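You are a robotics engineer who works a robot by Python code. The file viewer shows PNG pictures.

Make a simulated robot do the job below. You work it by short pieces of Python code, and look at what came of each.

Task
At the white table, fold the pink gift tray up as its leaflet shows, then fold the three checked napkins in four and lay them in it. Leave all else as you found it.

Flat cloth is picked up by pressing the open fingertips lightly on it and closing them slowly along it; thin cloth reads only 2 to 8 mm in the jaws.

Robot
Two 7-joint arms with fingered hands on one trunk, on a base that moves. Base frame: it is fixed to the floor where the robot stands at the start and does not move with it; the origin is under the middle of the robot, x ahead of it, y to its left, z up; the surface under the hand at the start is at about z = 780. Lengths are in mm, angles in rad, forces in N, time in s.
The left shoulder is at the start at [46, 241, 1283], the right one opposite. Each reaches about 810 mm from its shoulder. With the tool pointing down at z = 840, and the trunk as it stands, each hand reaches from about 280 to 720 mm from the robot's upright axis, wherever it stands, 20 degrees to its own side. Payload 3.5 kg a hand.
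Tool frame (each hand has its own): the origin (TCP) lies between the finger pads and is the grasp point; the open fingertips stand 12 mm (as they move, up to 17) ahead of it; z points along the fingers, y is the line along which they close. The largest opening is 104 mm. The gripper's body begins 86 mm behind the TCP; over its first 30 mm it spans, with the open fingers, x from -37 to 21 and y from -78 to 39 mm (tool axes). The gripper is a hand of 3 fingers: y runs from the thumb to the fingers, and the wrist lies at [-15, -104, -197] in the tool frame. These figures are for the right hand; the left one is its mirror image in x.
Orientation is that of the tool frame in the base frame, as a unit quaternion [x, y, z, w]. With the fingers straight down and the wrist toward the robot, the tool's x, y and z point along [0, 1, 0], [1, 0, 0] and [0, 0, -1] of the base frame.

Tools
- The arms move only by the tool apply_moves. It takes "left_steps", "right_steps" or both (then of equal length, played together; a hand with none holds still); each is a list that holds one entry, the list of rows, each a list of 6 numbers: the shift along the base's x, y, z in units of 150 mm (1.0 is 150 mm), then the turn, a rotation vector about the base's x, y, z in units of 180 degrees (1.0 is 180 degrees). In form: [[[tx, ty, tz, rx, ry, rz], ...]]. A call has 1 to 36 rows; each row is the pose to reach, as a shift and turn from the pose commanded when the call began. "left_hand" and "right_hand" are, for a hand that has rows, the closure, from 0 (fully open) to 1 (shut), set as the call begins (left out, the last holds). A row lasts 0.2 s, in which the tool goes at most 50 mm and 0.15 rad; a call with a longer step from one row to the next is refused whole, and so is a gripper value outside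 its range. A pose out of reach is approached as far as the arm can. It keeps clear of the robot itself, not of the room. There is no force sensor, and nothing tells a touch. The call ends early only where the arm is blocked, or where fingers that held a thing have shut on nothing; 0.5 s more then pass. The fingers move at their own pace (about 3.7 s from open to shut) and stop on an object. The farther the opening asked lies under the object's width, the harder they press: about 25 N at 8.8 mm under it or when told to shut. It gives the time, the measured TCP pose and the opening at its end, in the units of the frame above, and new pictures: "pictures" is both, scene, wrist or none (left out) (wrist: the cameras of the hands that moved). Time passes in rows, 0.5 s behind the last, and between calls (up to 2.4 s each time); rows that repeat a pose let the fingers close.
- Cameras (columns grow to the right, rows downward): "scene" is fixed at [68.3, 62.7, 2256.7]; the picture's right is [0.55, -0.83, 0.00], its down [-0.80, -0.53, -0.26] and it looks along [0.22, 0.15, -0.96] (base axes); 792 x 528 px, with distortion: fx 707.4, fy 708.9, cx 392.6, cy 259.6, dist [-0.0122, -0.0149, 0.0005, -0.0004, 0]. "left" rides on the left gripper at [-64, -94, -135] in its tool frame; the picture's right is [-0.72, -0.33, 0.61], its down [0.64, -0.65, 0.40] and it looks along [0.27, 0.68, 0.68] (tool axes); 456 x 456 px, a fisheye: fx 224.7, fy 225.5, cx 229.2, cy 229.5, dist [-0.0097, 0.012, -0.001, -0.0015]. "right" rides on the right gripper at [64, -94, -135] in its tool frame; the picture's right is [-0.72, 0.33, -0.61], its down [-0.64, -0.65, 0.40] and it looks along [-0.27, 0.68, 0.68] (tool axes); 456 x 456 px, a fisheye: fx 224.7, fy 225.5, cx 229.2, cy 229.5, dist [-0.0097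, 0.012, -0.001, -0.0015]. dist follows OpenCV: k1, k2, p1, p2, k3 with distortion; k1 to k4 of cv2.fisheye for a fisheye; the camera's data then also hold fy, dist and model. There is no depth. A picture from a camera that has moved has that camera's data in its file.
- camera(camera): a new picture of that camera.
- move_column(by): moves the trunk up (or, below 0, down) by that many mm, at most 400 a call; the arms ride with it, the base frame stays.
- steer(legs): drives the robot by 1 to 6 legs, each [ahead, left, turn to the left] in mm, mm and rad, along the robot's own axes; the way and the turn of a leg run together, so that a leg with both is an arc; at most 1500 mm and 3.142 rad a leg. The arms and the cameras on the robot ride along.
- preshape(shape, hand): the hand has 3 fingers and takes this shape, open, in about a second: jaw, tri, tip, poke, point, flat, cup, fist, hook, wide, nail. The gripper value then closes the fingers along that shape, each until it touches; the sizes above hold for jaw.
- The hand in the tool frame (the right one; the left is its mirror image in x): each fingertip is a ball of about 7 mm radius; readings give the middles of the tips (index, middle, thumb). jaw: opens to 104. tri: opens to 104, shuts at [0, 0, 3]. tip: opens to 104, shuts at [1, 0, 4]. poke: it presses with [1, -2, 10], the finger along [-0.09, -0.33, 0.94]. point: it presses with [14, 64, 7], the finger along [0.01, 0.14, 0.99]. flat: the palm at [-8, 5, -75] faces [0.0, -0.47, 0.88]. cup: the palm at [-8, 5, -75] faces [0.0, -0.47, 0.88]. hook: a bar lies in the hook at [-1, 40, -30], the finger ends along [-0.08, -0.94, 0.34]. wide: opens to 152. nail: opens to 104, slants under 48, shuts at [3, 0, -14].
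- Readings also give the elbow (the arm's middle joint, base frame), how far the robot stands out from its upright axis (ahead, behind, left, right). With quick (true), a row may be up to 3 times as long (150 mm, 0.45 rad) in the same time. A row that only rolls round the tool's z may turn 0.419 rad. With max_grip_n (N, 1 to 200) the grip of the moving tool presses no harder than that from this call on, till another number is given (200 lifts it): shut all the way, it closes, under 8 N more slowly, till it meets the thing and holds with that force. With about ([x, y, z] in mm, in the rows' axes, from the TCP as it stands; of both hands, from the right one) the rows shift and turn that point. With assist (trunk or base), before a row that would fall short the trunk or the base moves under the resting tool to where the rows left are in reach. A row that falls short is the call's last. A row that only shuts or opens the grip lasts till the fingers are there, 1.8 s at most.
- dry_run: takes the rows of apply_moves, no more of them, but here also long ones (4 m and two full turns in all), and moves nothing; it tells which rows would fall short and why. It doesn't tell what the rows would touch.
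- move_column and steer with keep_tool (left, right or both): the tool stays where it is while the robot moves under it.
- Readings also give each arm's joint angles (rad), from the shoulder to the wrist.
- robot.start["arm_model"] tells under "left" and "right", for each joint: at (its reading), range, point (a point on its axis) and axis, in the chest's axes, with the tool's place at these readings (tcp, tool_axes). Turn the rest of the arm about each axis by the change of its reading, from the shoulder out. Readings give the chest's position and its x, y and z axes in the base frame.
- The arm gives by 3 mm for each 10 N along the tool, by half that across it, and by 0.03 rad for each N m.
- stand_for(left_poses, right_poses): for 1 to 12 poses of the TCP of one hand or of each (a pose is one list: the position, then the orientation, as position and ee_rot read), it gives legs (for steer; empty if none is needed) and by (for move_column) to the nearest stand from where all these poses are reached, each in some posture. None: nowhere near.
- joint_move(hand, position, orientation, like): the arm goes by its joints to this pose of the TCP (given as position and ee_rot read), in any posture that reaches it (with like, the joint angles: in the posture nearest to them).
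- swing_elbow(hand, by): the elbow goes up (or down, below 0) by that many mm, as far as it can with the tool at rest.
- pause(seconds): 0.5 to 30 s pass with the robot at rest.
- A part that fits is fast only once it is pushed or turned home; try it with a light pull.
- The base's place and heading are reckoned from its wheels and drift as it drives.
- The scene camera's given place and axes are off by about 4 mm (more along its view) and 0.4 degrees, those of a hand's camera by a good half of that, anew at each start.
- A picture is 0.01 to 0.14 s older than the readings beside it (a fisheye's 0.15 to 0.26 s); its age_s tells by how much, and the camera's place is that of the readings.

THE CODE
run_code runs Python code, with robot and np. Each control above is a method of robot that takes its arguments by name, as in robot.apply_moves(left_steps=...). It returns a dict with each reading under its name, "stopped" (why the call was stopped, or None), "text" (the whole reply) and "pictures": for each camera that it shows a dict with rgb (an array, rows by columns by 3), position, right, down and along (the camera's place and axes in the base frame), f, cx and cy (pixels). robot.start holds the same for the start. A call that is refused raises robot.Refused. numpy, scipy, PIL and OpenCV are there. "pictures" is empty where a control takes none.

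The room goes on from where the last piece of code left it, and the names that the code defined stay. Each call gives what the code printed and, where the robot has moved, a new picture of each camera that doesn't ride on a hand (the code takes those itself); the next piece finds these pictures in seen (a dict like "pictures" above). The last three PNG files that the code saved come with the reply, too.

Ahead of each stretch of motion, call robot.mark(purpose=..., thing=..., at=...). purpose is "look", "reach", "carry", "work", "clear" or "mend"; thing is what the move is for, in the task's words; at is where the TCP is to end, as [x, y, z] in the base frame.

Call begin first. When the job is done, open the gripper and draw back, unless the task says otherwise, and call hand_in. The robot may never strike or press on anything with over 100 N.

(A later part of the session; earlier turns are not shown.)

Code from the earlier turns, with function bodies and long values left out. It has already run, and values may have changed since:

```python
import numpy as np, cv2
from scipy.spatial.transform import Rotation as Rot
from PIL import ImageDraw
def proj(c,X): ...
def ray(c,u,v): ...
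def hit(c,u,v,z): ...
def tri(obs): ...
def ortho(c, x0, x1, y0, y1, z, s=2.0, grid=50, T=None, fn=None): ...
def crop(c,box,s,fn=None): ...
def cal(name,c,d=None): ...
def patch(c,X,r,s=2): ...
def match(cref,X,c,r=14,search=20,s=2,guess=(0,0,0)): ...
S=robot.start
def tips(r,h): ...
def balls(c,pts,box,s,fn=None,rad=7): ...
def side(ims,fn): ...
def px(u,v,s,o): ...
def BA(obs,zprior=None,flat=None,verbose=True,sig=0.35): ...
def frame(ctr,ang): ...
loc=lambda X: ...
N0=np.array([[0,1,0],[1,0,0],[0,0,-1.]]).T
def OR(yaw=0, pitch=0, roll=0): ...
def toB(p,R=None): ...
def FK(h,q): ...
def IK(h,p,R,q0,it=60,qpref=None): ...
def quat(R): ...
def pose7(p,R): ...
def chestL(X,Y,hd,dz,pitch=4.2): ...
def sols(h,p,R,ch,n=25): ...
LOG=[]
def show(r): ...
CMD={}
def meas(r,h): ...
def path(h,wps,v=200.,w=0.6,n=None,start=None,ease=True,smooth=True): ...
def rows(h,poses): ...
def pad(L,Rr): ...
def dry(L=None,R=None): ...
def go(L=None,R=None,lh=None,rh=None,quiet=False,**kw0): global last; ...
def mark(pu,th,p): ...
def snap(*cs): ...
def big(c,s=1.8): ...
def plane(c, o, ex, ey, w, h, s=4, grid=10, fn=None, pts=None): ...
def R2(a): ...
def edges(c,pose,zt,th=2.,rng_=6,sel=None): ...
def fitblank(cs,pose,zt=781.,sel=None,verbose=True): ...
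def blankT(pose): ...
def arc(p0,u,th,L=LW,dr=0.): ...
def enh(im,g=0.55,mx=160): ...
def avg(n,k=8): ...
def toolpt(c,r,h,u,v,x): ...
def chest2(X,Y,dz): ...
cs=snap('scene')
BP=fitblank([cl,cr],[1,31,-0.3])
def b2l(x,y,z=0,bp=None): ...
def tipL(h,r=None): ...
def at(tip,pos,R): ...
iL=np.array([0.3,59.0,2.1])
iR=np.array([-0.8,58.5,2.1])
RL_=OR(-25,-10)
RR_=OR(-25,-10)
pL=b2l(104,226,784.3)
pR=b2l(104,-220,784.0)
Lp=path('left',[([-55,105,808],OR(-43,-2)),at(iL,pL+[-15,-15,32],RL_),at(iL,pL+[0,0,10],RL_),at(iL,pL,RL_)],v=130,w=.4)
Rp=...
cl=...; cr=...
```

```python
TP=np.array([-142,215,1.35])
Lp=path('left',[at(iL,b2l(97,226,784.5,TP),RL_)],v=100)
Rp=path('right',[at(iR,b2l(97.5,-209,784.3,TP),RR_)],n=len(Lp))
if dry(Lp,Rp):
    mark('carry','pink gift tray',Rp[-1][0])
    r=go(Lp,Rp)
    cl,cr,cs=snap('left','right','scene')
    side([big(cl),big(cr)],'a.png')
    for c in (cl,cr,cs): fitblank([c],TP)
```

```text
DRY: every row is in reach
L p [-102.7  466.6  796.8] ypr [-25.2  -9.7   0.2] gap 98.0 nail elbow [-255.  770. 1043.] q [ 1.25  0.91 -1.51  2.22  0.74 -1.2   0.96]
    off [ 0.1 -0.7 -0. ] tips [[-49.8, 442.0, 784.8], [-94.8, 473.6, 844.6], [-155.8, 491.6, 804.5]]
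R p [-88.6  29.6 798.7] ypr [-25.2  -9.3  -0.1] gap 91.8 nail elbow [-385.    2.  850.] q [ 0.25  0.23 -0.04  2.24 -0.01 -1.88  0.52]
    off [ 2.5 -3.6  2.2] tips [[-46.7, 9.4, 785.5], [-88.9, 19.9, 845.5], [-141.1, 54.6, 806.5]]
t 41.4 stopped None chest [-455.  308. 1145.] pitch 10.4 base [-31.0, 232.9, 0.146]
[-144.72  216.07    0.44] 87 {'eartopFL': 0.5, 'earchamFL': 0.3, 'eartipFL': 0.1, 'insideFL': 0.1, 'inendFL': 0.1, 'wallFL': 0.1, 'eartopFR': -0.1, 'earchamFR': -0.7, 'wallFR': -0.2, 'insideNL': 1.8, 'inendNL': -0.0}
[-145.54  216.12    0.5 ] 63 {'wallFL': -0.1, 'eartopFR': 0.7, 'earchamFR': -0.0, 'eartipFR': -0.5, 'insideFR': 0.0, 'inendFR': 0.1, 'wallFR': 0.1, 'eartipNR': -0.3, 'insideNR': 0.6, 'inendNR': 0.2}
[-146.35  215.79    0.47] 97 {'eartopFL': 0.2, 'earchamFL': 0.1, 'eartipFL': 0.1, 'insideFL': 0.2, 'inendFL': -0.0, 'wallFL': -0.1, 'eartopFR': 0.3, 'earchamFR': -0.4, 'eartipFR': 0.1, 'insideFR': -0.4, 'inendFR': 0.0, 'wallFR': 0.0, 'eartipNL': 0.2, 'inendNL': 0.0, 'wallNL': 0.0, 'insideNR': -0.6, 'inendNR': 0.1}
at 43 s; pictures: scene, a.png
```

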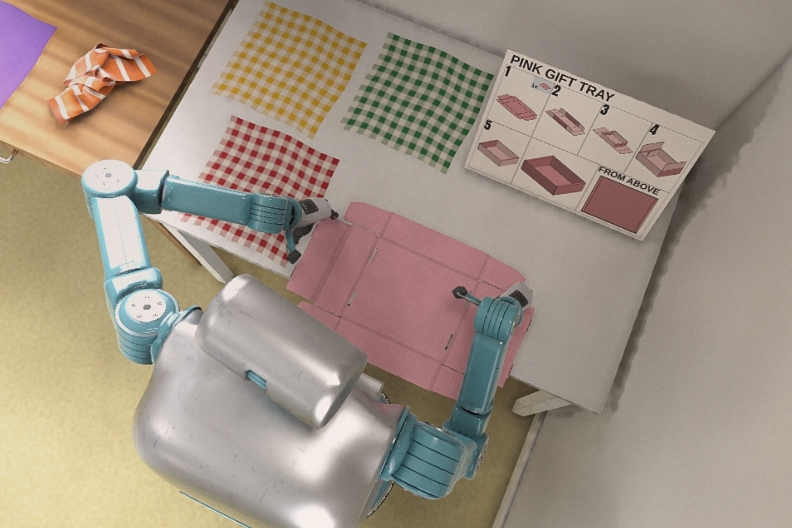

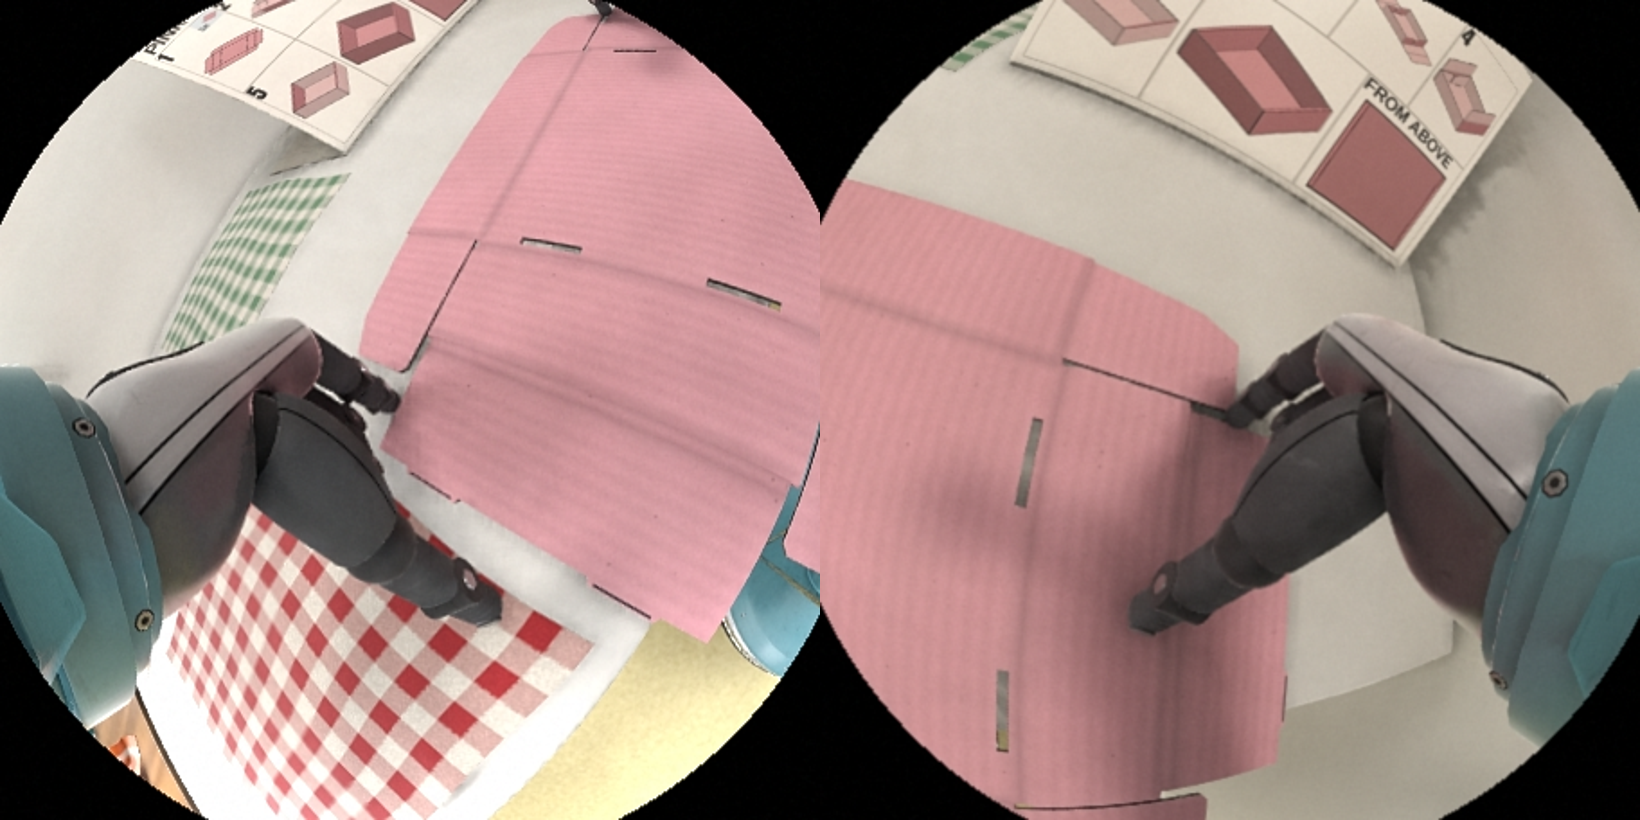

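```python
BP=np.array([-145.2,216.1,0.47])
tL=np.array([-0.2,-59.4,1.7]); iR60=np.array([0.8,35.9,-5.6]); tR60=np.array([-0.1,-37.5,-4.8])
RH=OR(-45,-0.7)
th=b2l(-82,88,789.4-2.5)
Lp=path('left',[(CMD['left'][0]+[0,-3,14],None),at(tL,th+[10,30,22],OR(-40,-3)),at(tL,th+[0,0,9],RH),at(tL,th,RH)],v=140,w=.4)
RF=OR(0.5,-20)
Rp=path('right',[(CMD['right'][0]+[4,-3,16],None),at(iR60,b2l(178,-100,812),OR(-5,-18)),at(iR60,b2l(176,-80,789),RF)],n=len(Lp)+1,v=140,w=.4)
if dry(Lp,Rp):
    mark('reach','pink gift tray, far long wall',Rp[-1][0])
    r=go(Lp,Rp,rh=1-60/104)
    print(tipL('left'),tipL('right'))
    cl,cr=snap('left','right')
    side([big(cl),big(cr)],'a.png')
    for c in (cl,cr): fitblank([c],BP)
```

```text
DRY: every row is in reach
L p [-185.6  261.   790.2] ypr [-45.1  -0.3  -0. ] gap 92.1 nail elbow [-192.  619.  976.] q [ 1.17  0.32 -1.66  2.19  0.39 -1.36  1.1 ]
    off [ 0.1 -0.6  2.3] tips [[-144.5, 219.2, 787.4], [-181.2, 270.6, 838.0], [-227.9, 303.1, 789.0]]
R p [ -3.8 135.7 795.4] ypr [  0.5 -20.3  -0.1] gap 59.8 nail elbow [-262.   13.  897.] q [ 0.7   0.22 -0.39  1.72  0.3  -1.84  0.42]
    off [ 0.4 -0.7 -0.6] tips [[31.5, 135.8, 787.5], [9.1, 126.7, 841.5], [-37.1, 135.1, 813.5]]
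t 47.6 stopped None chest [-455.  309. 1145.] pitch 10.4 base [-31.0, 233.0, 0.146]
[[ -0.4  58.7   2.5]
 [  9.9  -3.9 -47.8]
 [ -0.2 -59.7   1.5]] [[ -0.2  35.8  -4.8]
 [ -9.2  -4.  -47.7]
 [ -0.3 -37.5  -5.4]]
[-143.87  218.19    0.95] 94 {'eartipFL': -0.2, 'inendFL': 1.2, 'eartopFR': 0.7, 'eartipFR': 1.7, 'insideFR': -0.1, 'inendFR': 0.8, 'wallFR': 0.3, 'eartopNL': 0.1, 'inendNL': 1.5, 'wallNL': -0.2, 'eartopNR': 0.6, 'earchamNR': 0.3, 'eartipNR': 0.7, 'insideNR': -0.4, 'inendNR': 0.9, 'wallNR': 0.0}
[-145.85  215.95    0.6 ] 68 {'eartopFL': 0.4, 'wallFL': -0.2, 'earchamFR': -0.0, 'eartipFR': 0.2, 'insideFR': 0.0, 'inendFR': -0.1, 'wallFR': -0.0, 'inendNR': 0.2}
at 49 s; pictures: scene, a.png
```

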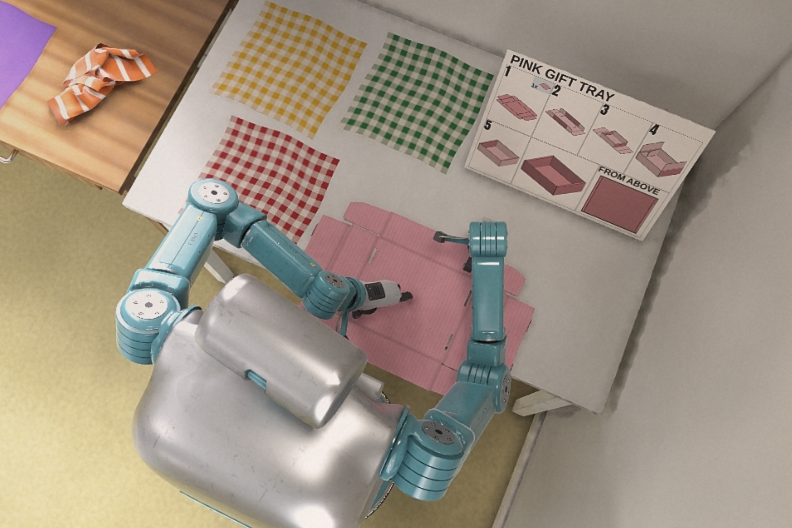

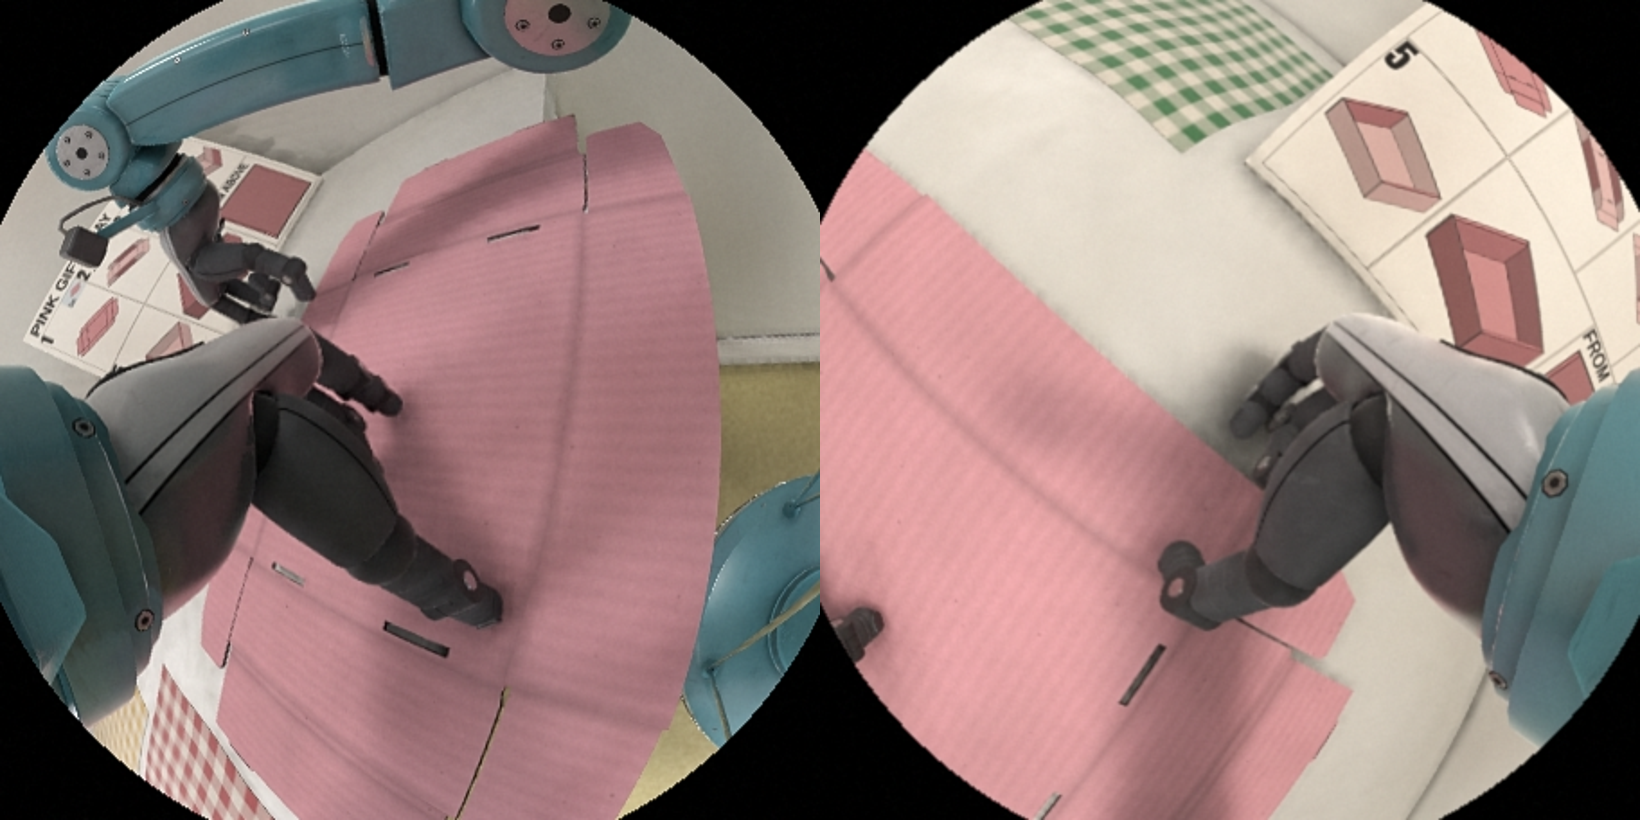

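```python
def about(pose,pt,axis,deg):
    Q=Rot.from_rotvec(np.array(axis,float)/np.linalg.norm(axis)*np.radians(deg)).as_matrix()
    return (np.array(pt,float)+Q@(pose[0]-pt),Q@pose[1])
EP=np.array([-211.3,260,779.]); EA=np.array([-0.024,1,0])
H0=CMD['left']
Lp=[about(H0,EP,EA,-a) for a in (1.5,4,6)]
mark('work','pink gift tray, far long wall',Lp[-1][0])
r=go(L=Lp)
cl,cr=snap('left','right')
side([big(cl),big(cr)],'a.png')
plane(cr,[0,175,780],[1,0,0],[0,0,1],(-80,60),(-20,70),s=7,fn='b.png')
for z in (781,795,802,808): print(z,loc(hit(cr,(927-820)/1.8,195/1.8,z)).round(1))
```

```text
L p [-186.3  259.9  793.2] ypr [-45.1   1.7   2.4] gap 86.2 nail elbow [-193.  615.  974.] q [ 1.17  0.3  -1.68  2.21  0.33 -1.4   1.11]
    off [ 0.5 -1.7  2.7] tips [[-154.4, 226.6, 789.6], [-184.4, 269.2, 841.2], [-226.0, 298.9, 790.5]]
R p [ -3.8 135.4 795.5] ypr [  0.4 -20.3  -0. ] gap 60.1 nail elbow [-262.   13.  897.] q [ 0.7   0.22 -0.39  1.72  0.3  -1.84  0.42]
    off [ 0.4 -1.  -0.5] tips [[31.4, 136.1, 787.8], [9.2, 126.7, 841.6], [-37.3, 135.3, 814.1]]
t 50.0 stopped None chest [-455.  309. 1145.] pitch 10.4 base [-31.0, 233.0, 0.146]
781 [ 12.6 333.8 781. ]
795 [  7.9 322.7 795. ]
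802 [  5.6 317.1 802. ]
808 [  3.6 312.3 808. ]
at 51 s; pictures: scene, a.png, b.png
```

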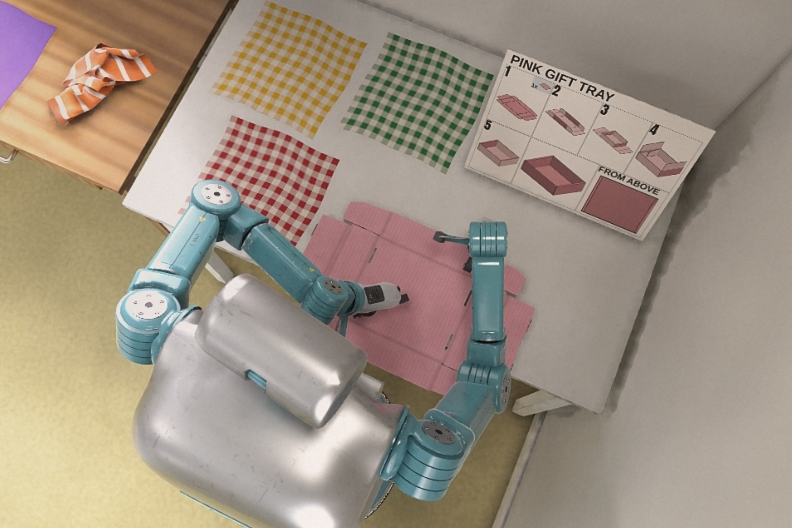

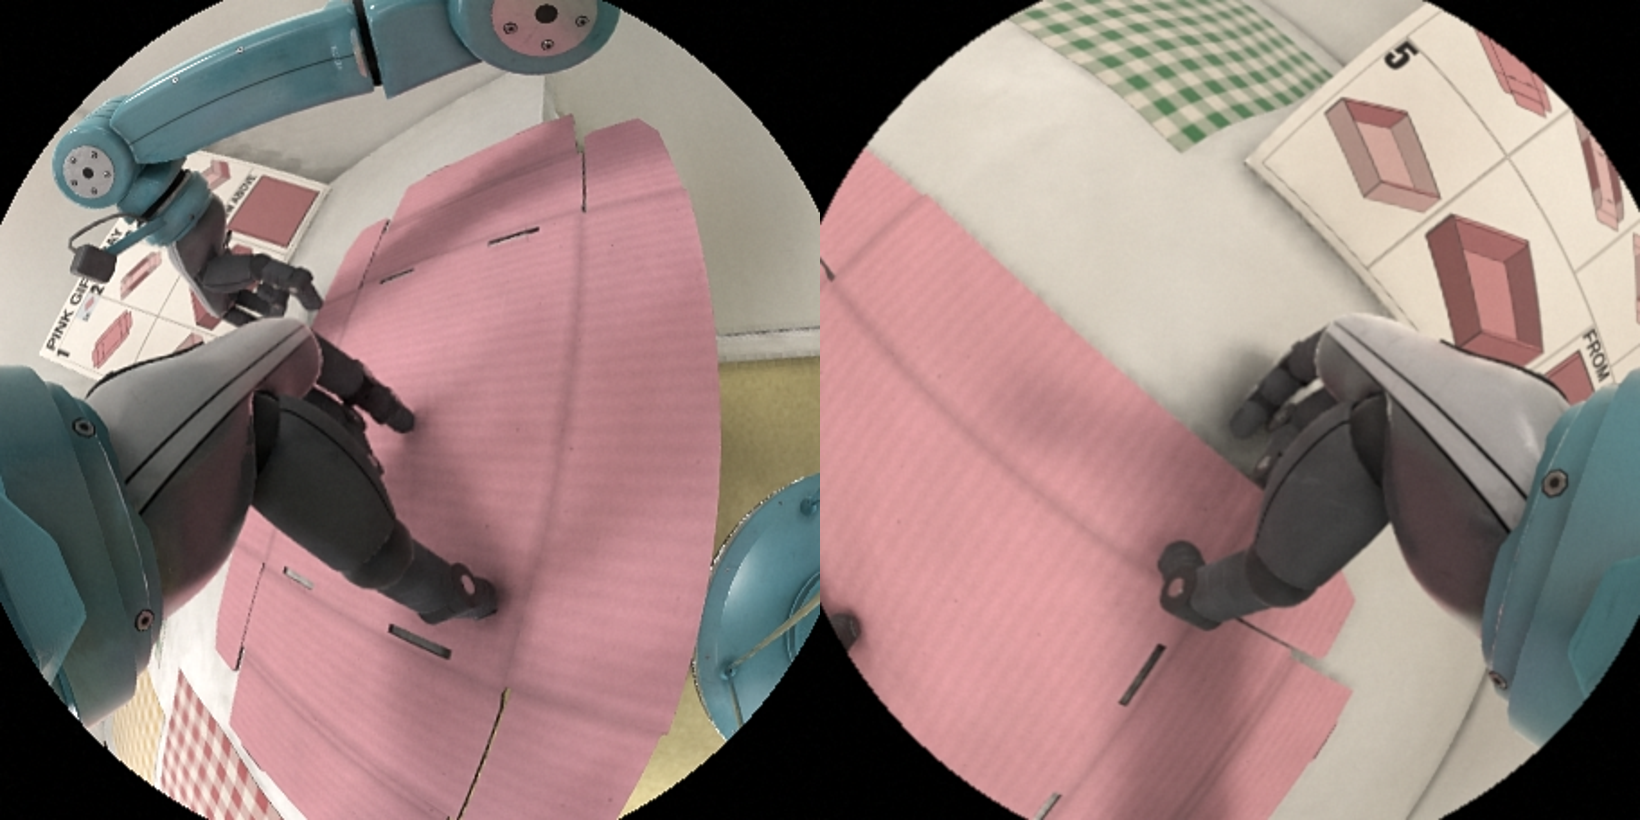

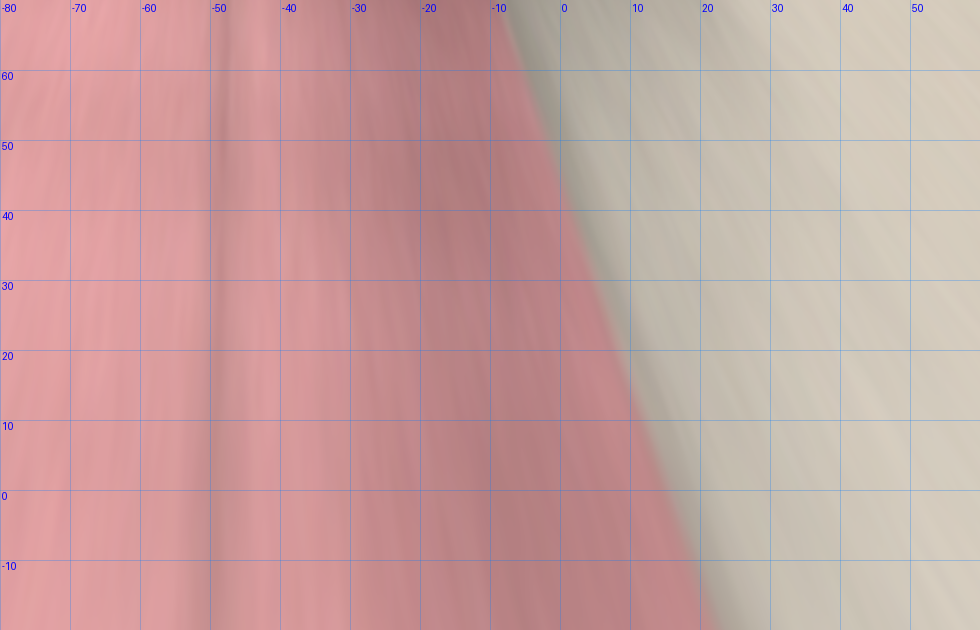

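```python
print(last['text'])
rr=robot.camera(camera='left');print(rr['text'])
def ypr(R): return (Rot.from_matrix(R@N0.T).as_euler('ZXY',degrees=True)*[1,1,-1])[[0,2,1]].round(1)
print(ypr(CMD['left'][1]),CMD['left'][0])
for q in LOG[-6:]: print(q['left_fingertips'],q['left_finger_gap'])
ortho(cl,-130,0,-20,180,781,s=6,grid=10,T=blankT(BP),fn='a.png')
```

```text
clock: 50.0
left_position: [308.3, 234.4, 793.2]
left_ee_rot: [0.895, 0.445, 0.025, 0.004]
left_finger_gap: 86.2
left_shape: nail
left_fingertips: [[-1.0, 45.9, 4.9], [9.9, -3.9, -47.8], [-0.7, -55.7, 1.0]]
left_joint angles: [1.166, 0.305, -1.682, 2.208, 0.33, -1.403, 1.108]
left_elbow: [252.0, 585.0, 974.0]
right_position: [506.4, 136.7, 795.5]
right_ee_rot: [0.643, 0.746, -0.134, -0.115]
right_finger_gap: 60.1
right_shape: nail
right_fingertips: [[0.4, 35.7, -5.0], [-8.9, -3.9, -47.7], [0.1, -37.9, -5.8]]
right_joint angles: [0.703, 0.225, -0.386, 1.721, 0.302, -1.841, 0.424]
right_elbow: [268.0, -21.0, 897.0]
left joints allow a turn about the tool's z of: [4.189, -0.175]
trunk travel left (down, up): [-239.0, 516.0]
robot x, y, heading: [-31.0, 233.0, 0.146]
stands out: [590.0, 240.0, 370.0, 360.0]
chest position: [35.3, 245.1, 1144.9]
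chest axes: [[0.9726, 0.1457, -0.1813], [-0.1482, 0.989, -0.0001], [0.1793, 0.0269, 0.9834]]
taken
[-44.8   3.4   4.3] [-186.83133593  261.52650786  790.49793415]
[[0.8, 59.5, 2.3], [9.9, -3.9, -47.8], [0.3, -59.9, 1.2]] 98.7
[[-0.4, 60.3, 2.0], [9.9, -3.9, -47.8], [1.1, -58.9, 0.9]] 88.6
[[0.7, 56.1, 3.1], [9.9, -3.9, -47.8], [0.1, -59.1, 2.3]] 93.9
[[0.2, 59.6, 2.0], [9.9, -3.9, -47.8], [0.1, -59.1, 2.3]] 98.0
[[-0.4, 58.7, 2.5], [9.9, -3.9, -47.8], [-0.2, -59.7, 1.5]] 92.1
[[-1.0, 45.9, 4.9], [9.9, -3.9, -47.8], [-0.7, -55.7, 1.0]] 86.2
at 53 s; pictures: a.png
```

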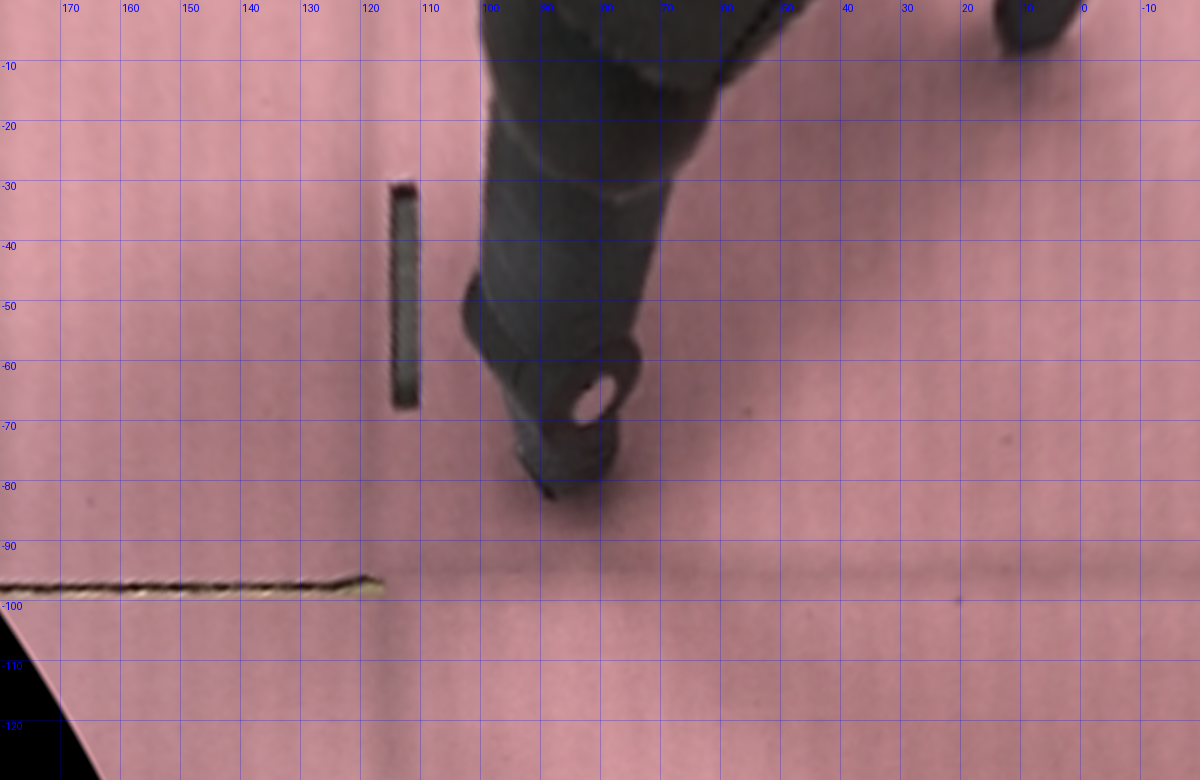

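```python
def cmdtips(h):
    d=robot.dry_run(**{h+'_steps':[[[0,0,0,0,0,0]]]})
    k=[x for x in d if 'fingertips at the last' in x and x.startswith(h)][0]
    return loc(np.array(d[k])),d['text']
t,s=cmdtips('left');print(s);print(t.round(1))
print((CMD['left'][0]+tipL('left')@CMD['left'][1].T).round(1))
print(loc(tips(last,'left')).round(1))
dry([about(H0,EP,EA,-a) for a in (8,10,14)])
for q in LOG[-8:]: print([l for l in q['text'].split('\n') if l.split(':')[0] not in S])
```

```text
every row is in reach
left fingertips at the last pose, as now bent (base frame): [[348.0, 205.0, 787.0], [308.0, 244.0, 836.0], [263.0, 268.0, 787.0]]
[[-151.1  225.2  787. ]
 [-185.2  269.4  836. ]
 [-226.4  299.5  787. ]]
[[-154.7  228.4  788.3]
 [-187.2  270.8  838.6]
 [-226.5  300.4  786.1]]
[[-154.4  226.6  789.6]
 [-184.4  269.2  841.2]
 [-226.   298.9  790.5]]
DRY: left hand would fall short: row 2, 3 (row 2: the arm would meet the robot's body; short by 2.0 mm and 0.07 rad; the last pose is in reach with the trunk moved by 50.0 mm; with assist the robot looks for a place from which the rows are in reach)
["right joints allow a turn about the tool's z of: [0.524, -4.189]"]
["right joints allow a turn about the tool's z of: [0.698, -4.189]"]
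["left joints allow a turn about the tool's z of: [0.698, -0.175]"]
["left joints allow a turn about the tool's z of: [1.047, -0.524]"]
["left joints allow a turn about the tool's z of: [1.047, -1.222]", "right joints allow a turn about the tool's z of: [1.396, -1.222]"]
["left joints allow a turn about the tool's z of: [3.665, -1.92]", "right joints allow a turn about the tool's z of: [0.698, -4.189]"]
["left joints allow a turn about the tool's z of: [2.269, -0.349]", "right joints allow a turn about the tool's z of: [1.92, -1.92]"]
["left joints allow a turn about the tool's z of: [4.189, -0.175]"]
at 56 s; pictures: scene
```

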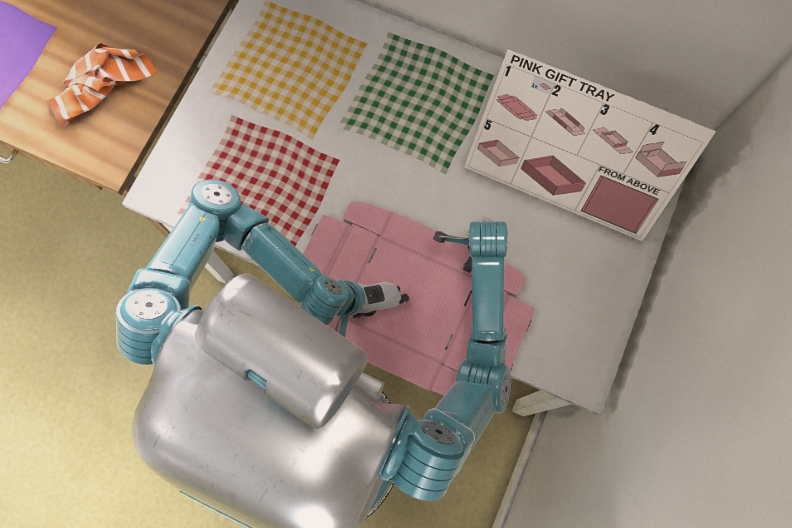

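```python
def sync(h,r):
    R=meas(r,h)[1];tp=np.array(r[h+'_fingertips'])[1];acc=[]
    for s in (-.4,-.2,0,.2,.4):
        d=robot.dry_run(**{h+'_steps':[[[s/150,s/150,s/150,0,0,0]]]})
        k=[x for x in d if 'fingertips at the last' in x and x.startswith(h)][0]
        acc.append(np.array(d[k])[1]-s)
    p=loc(np.mean(acc,0))-R@tp
    print('sync',h,(p-CMD[h][0]).round(1),ypr(R),ypr(CMD[h][1]));CMD[h]=(p,R)
mark('reach','pink gift tray',CMD['left'][0])
r=robot.move_column(by=100,keep_tool='both');last=r;show(r)
sync('left',r);sync('right',r)
cl,cr=snap('left','right')
side([big(cl),big(cr)],'a.png')
for c in (cl,cr): fitblank([c],BP)
```

```text
L p [-185.5  260.1  792.6] ypr [-45.5   1.6   2.5] gap 83.6 nail elbow [-238.  614. 1052.] q [ 1.01  0.3  -1.81  1.89  0.19 -1.08  1.13]
    off [ 1.4 -1.5  2.1] tips [[-151.5, 225.9, 789.0], [-183.6, 269.3, 840.7], [-225.7, 299.8, 790.8]]
R p [ -4.  134.8 795. ] ypr [  0.4 -20.3  -0. ] gap 59.9 nail elbow [-295.   22.  992.] q [ 0.61  0.2  -0.44  1.36  0.26 -1.48  0.38]
    off [ 0.2 -1.6 -1. ] tips [[31.2, 135.5, 787.3], [9.0, 126.1, 841.1], [-37.5, 134.7, 813.6]]
t 58.2 stopped None chest [-485.  309. 1242.] pitch 5.7 base [-31.0, 233.0, 0.146]
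sync left [-0.5 -1.1 -2.4] [-45.5   1.6   2.5] [-44.8   3.4   4.3]
sync right [-0.3 -1.  -1.1] [  0.4 -20.3  -0. ] [  0.5 -20.    0. ]
[-144.17  218.73    1.03] 80 {'eartipFL': -0.2, 'inendFL': 1.0, 'insideFR': 0.4, 'eartopNL': 0.0, 'inendNL': 0.8, 'wallNL': 0.0, 'eartopNR': 0.5, 'earchamNR': 0.4, 'eartipNR': 1.2, 'insideNR': -0.3, 'inendNR': 1.5, 'wallNR': -0.0}
[-146.18  215.49    0.64] 66 {'eartopFL': 0.4, 'wallFL': -0.2, 'earchamFR': -0.1, 'eartipFR': 0.2, 'insideFR': 0.1, 'inendFR': -0.2, 'wallFR': -0.0, 'inendNR': 0.1}
at 62 s; pictures: scene, a.png
```

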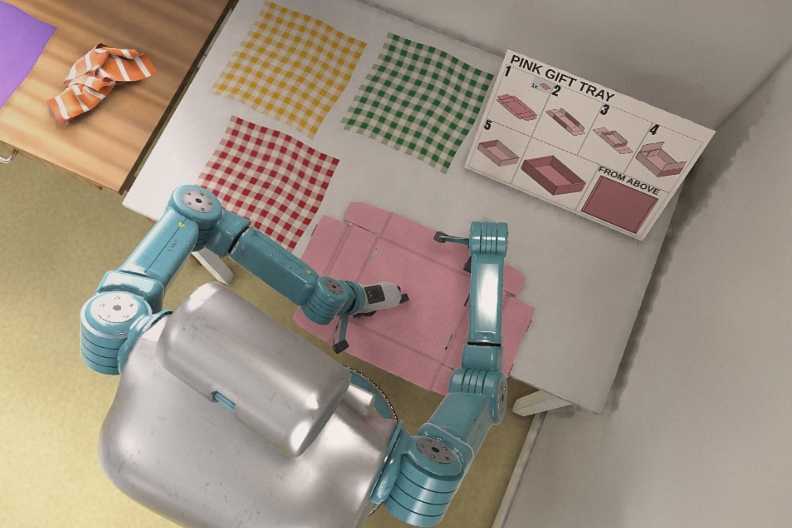

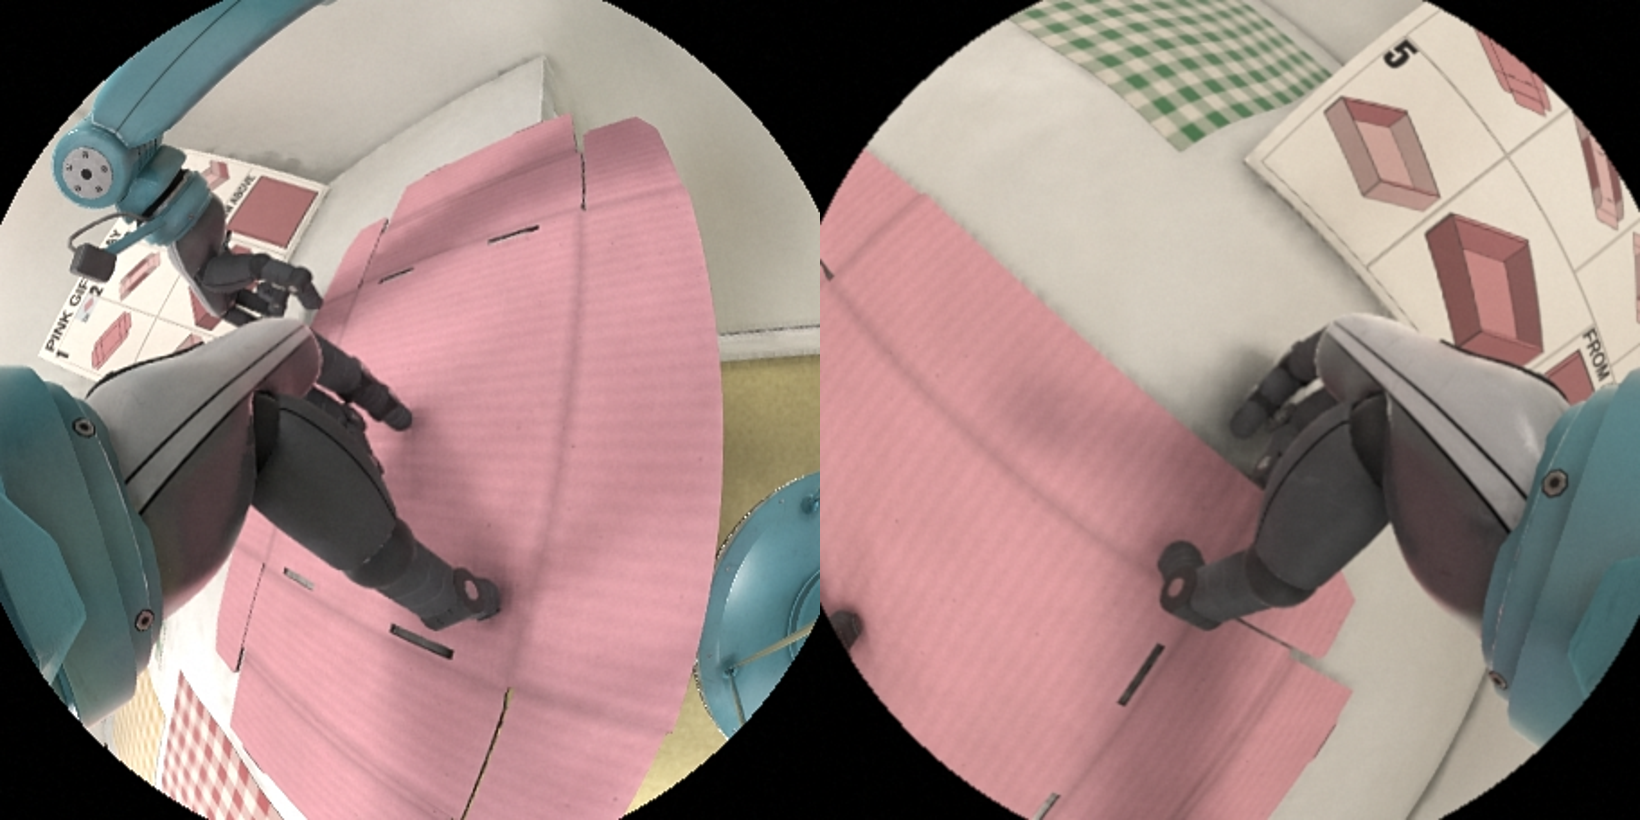

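```python
H0=CMD['left'];tp=H0[0]+H0[1]@tipL('left')[2];ax=np.r_[R2(-45)@[0,1],0]
Lp=[about(H0,tp,ax,-a) for a in (2,5.5,9)]
if dry(Lp):
    mark('work','pink gift tray, far long wall',Lp[-1][0])
    r=go(L=Lp);print(tipL('left'))
    cl,cr=snap('left','right')
    side([big(cl),big(cr)],'a.png')
```

```text
DRY: every row is in reach
L p [-187.4  261.7  799.6] ypr [-44.6  10.5   2.7] gap 88.1 nail elbow [-258.  635. 1038.] q [ 0.93  0.38 -1.81  1.96 -0.07 -1.05  1.21]
    off [0.5 0.6 2.6] tips [[-148.4, 222.3, 806.8], [-191.0, 276.0, 846.3], [-227.5, 299.3, 788.0]]
R p [ -3.8 134.5 795.3] ypr [  0.4 -20.3   0. ] gap 60.1 nail elbow [-295.   22.  992.] q [ 0.61  0.2  -0.44  1.36  0.26 -1.48  0.38]
    off [ 0.7 -1.   0.4] tips [[31.4, 135.1, 787.6], [9.1, 125.7, 841.4], [-37.4, 134.4, 813.9]]
t 65.0 stopped None chest [-484.  308. 1242.] pitch 5.7 base [-31.0, 233.0, 0.146]
[[ -0.4  55.9   3. ]
 [  9.9  -3.9 -47.8]
 [ -1.9 -56.1   1.3]]
at 66 s; pictures: scene, a.png
```

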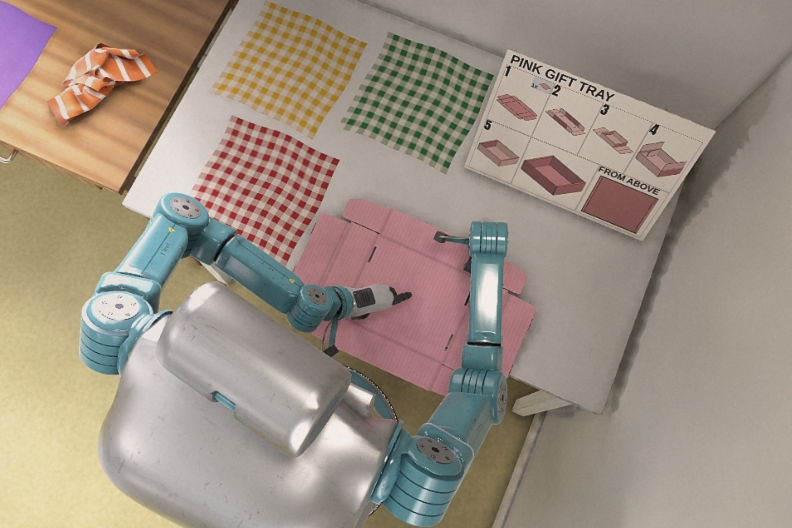

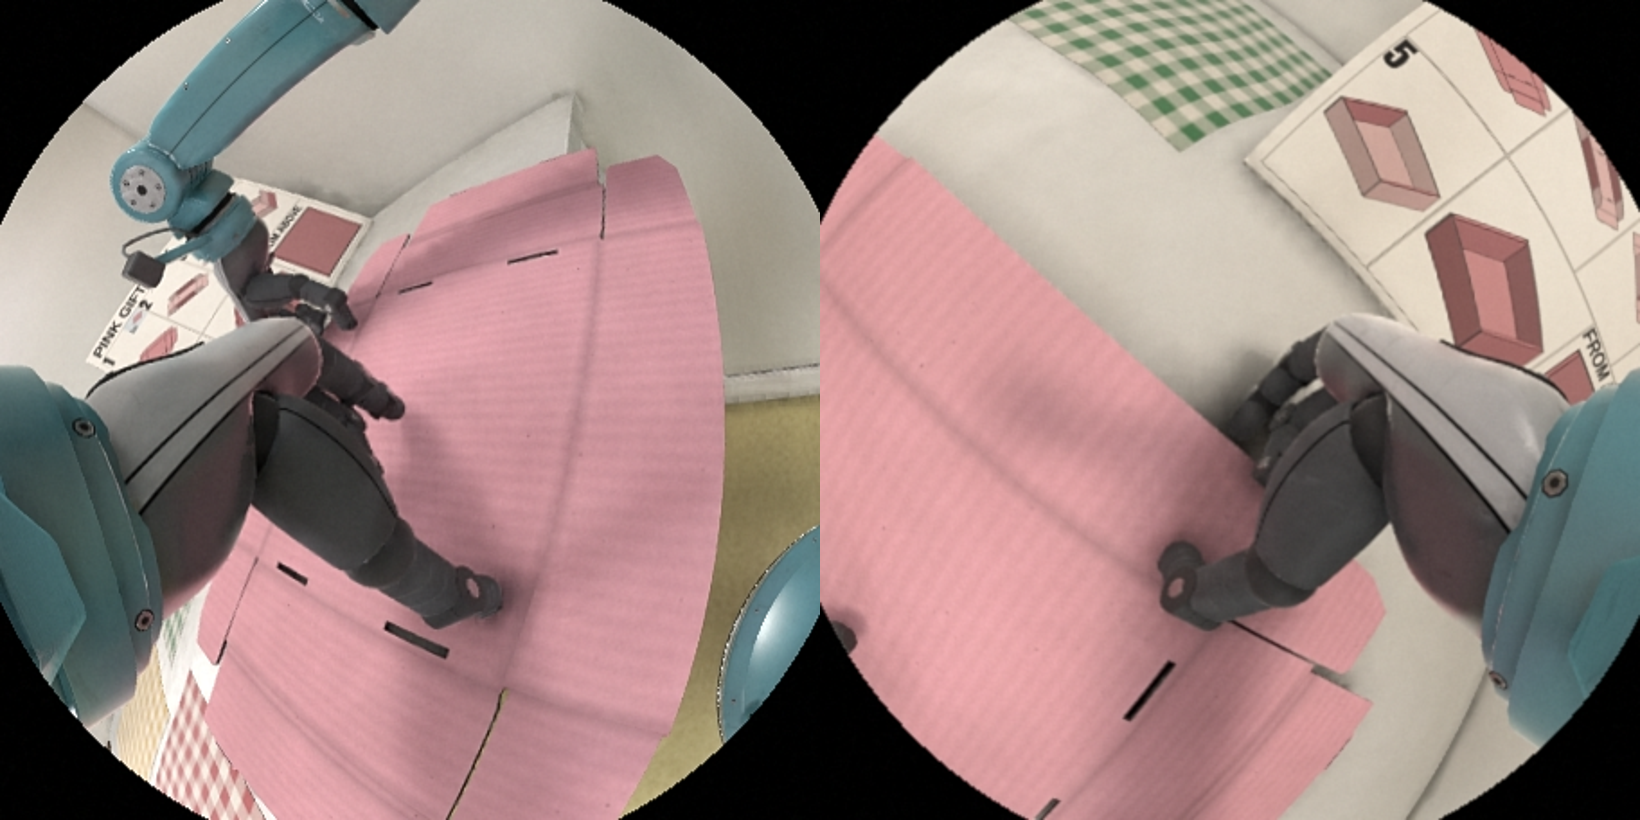

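```python
def rot_line(pt,ax,deg):
    Q=Rot.from_rotvec(np.array(ax,float)*np.radians(deg)).as_matrix();M=np.eye(4);M[:3,:3]=Q;M[:3,3]=np.array(pt)-Q@pt;return M
def ap(M,P_): P_=np.array(P_,float);return P_@M[:3,:3].T+M[:3,3]
def model(bp,A={},tip=0.):
    # panels in the working frame; mid-plane of the card at z=780
    M0=np.eye(4);M0[:2,:2]=R2(bp[2]);M0[:3,3]=[bp[0],bp[1],780]
    M0=rot_line(EP,EA,-tip)@M0
    out={'base':ap(M0,[[96.5,118,0],[96.5,-118,0],[-96.5,-118,0],[-96.5,118,0]])}
    for sx,n in ((1,'F'),(-1,'N')):
        Mw=M0@rot_line([96.5*sx,0,0],[0,-sx,0],A.get(n,0))
        out[n]=ap(Mw,[[96.5*sx,115.5,0],[160.3*sx,115.5,0],[160.3*sx,-115.5,0],[96.5*sx,-115.5,0]])
        for sy,m in ((1,'L'),(-1,'R')):
            Me=Mw@rot_line([0,115*sy,0],[sy,0,0],A.get(n+m,0))
            out[n+m]=ap(Me,np.array([[100,116,0],[157.6,116,0],[153.6,184,0],[142.3,207.8,0],[104.5,207.8,0],[100.3,203.5,0]])*[sx,sy,1])
    for sy,m in ((1,'L'),(-1,'R')):
        a=A.get(m,(0,0,0))
        M1=M0@rot_line([0,118*sy,0],[sy,0,0],a[0]);M2=M1@rot_line([0,181.5*sy,0],[sy,0,0],a[1]);M3=M2@rot_line([0,188*sy,0],[sy,0,0],a[2])
        out[m]=ap(M1,np.array([[98,118,0],[98,181.5,0],[-98,181.5,0],[-98,118,0]])*[1,sy,1])
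        out[m+'s']=ap(M2,np.array([[94,181.5,0],[94,188,0],[-94,188,0],[-94,181.5,0]])*[1,sy,1])
        out[m+'i']=ap(M3,np.array([[93.7,188,0],[91.5,250,0],[68,250,0],[66,252.3,0],[38,252.3,0],[36,250,0],[-36,250,0],[-38,252.3,0],[-66,252.3,0],[-68,250,0],[-91.5,250,0],[-93.7,188,0]])*[1,sy,1])
        for sx in (1,-1): out['slot%d%d'%(sx,sy)]=ap(M0,np.array([[33.5,109.2,1],[70,109.2,1],[70,113.8,1],[33.5,113.8,1]])*[sx,sy,1])
    return out
def overlay(c,mod,s=1.8,box=None,col=(0,255,0,170)):
    box=box or (0,0,c['rgb'].shape[1],c['rgb'].shape[0])
    im=crop(c,box,s);d=ImageDraw.Draw(im,'RGBA')
    for k,P_ in mod.items():
        P2=np.vstack([P_,P_[:1]]);t=np.linspace(0,1,12)[:,None]
        L_=np.vstack([P2[i]*(1-t)+P2[i+1]*t for i in range(len(P_))])
        uv=(proj(c,toB(L_))+.5-box[:2])*s
        d.line([tuple(q) for q in uv],fill=col)
    return im
side([overlay(c,model(BP,tip=7)) for c in (cl,cr)],'a.png')
```

```text
at 66 s; pictures: a.png
```

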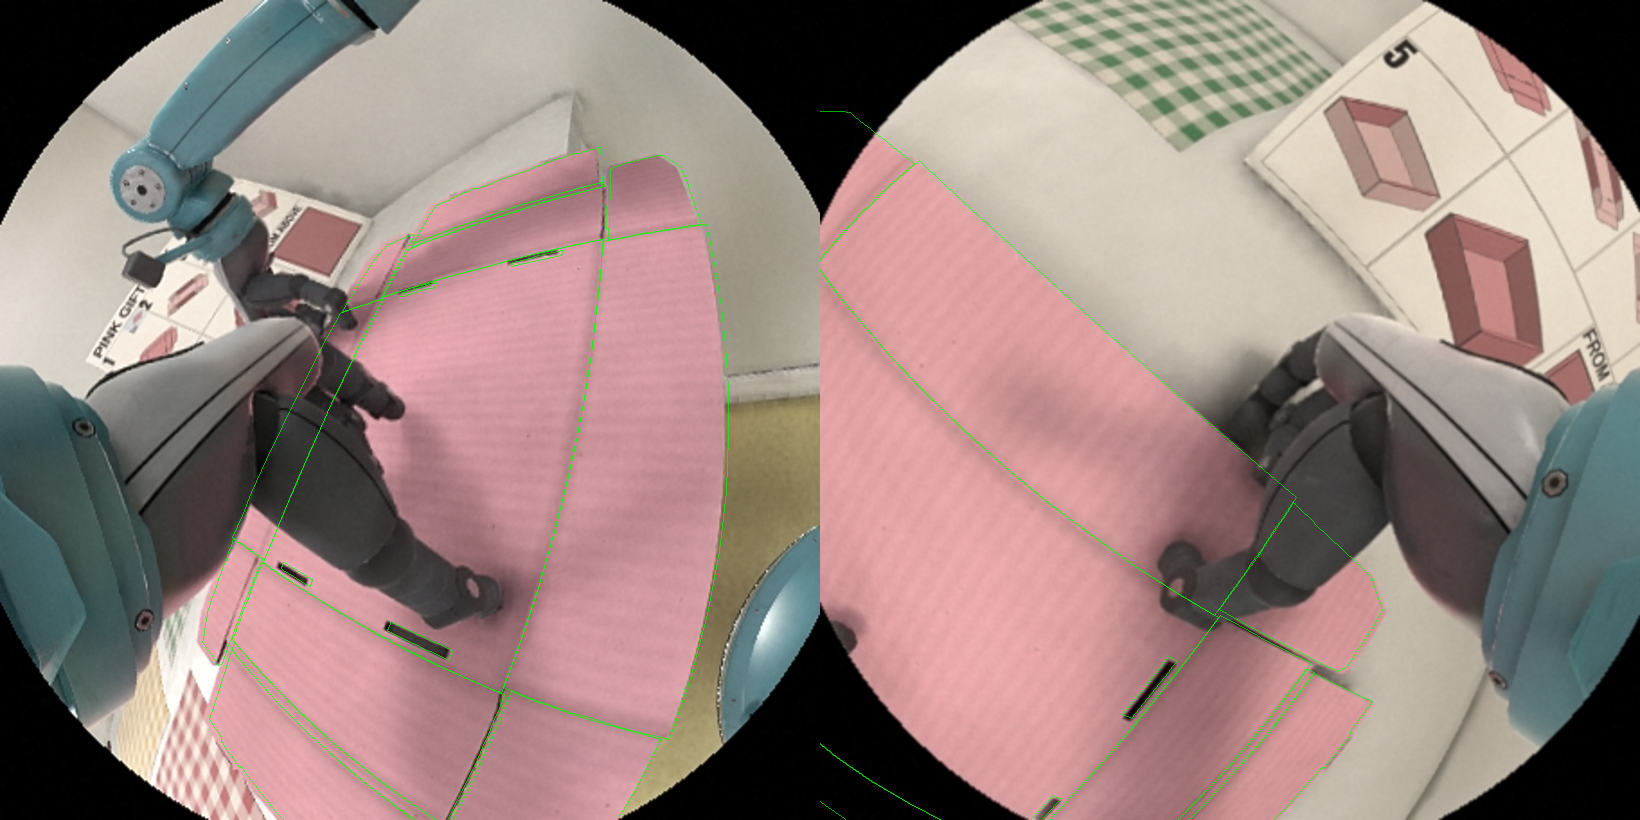

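```python
iR60=np.array([0.4,35.7,-5.0])
Rp=path('right',[at(iR60,b2l(148,-80,788.3),RF)],v=60)
mark('reach','pink gift tray, far long wall',Rp[-1][0])
r=go(R=Rp,quiet=True)
cr0=snap('right')
HL=OR(-80)
Lp=path('left',[(CMD['left'][0]+[4,0,12],OR(-48,8,2)),(b2l(-8,37,804),OR(-75,2)),(b2l(0,35,794),HL),(b2l(0,35,781.5),HL)],v=70,w=.6)
if dry(Lp):
    mark('reach','pink gift tray',Lp[-1][0])
    r=go(L=Lp,lh=1-60/104)
    cl,cr=snap('left','right')
    side([overlay(c,model(BP,{'F':16})) for c in (cl,cr)],'a.png');big(cr0).save('b.png')
```

```text
DRY: every row is in reach
L p [-143.8  247.7  789.4] ypr [-79.9   1.6  -0. ] gap 41.4 nail elbow [-180.  581. 1151.] q [ 1.42  0.18 -2.16  1.56  0.93 -0.31  0.44]
    off [ 1.7 -3.4  7.9] tips [[-140.3, 218.7, 792.1], [-135.5, 255.2, 842.5], [-149.1, 275.4, 795.9]]
R p [-31.8 136.1 795.7] ypr [  0.5 -20.3  -0.1] gap 60.1 nail elbow [-316.   10.  983.] q [ 0.53  0.24 -0.47  1.5   0.28 -1.52  0.43]
    off [ 0.  -0.5 -0.1] tips [[5.7, 136.8, 786.7], [-18.8, 127.5, 841.8], [-65.3, 136.0, 814.3]]
t 71.1 stopped None chest [-485.  308. 1244.] pitch 5.7 base [-31.0, 233.0, 0.146]
at 72 s; pictures: scene, a.png, b.png
```

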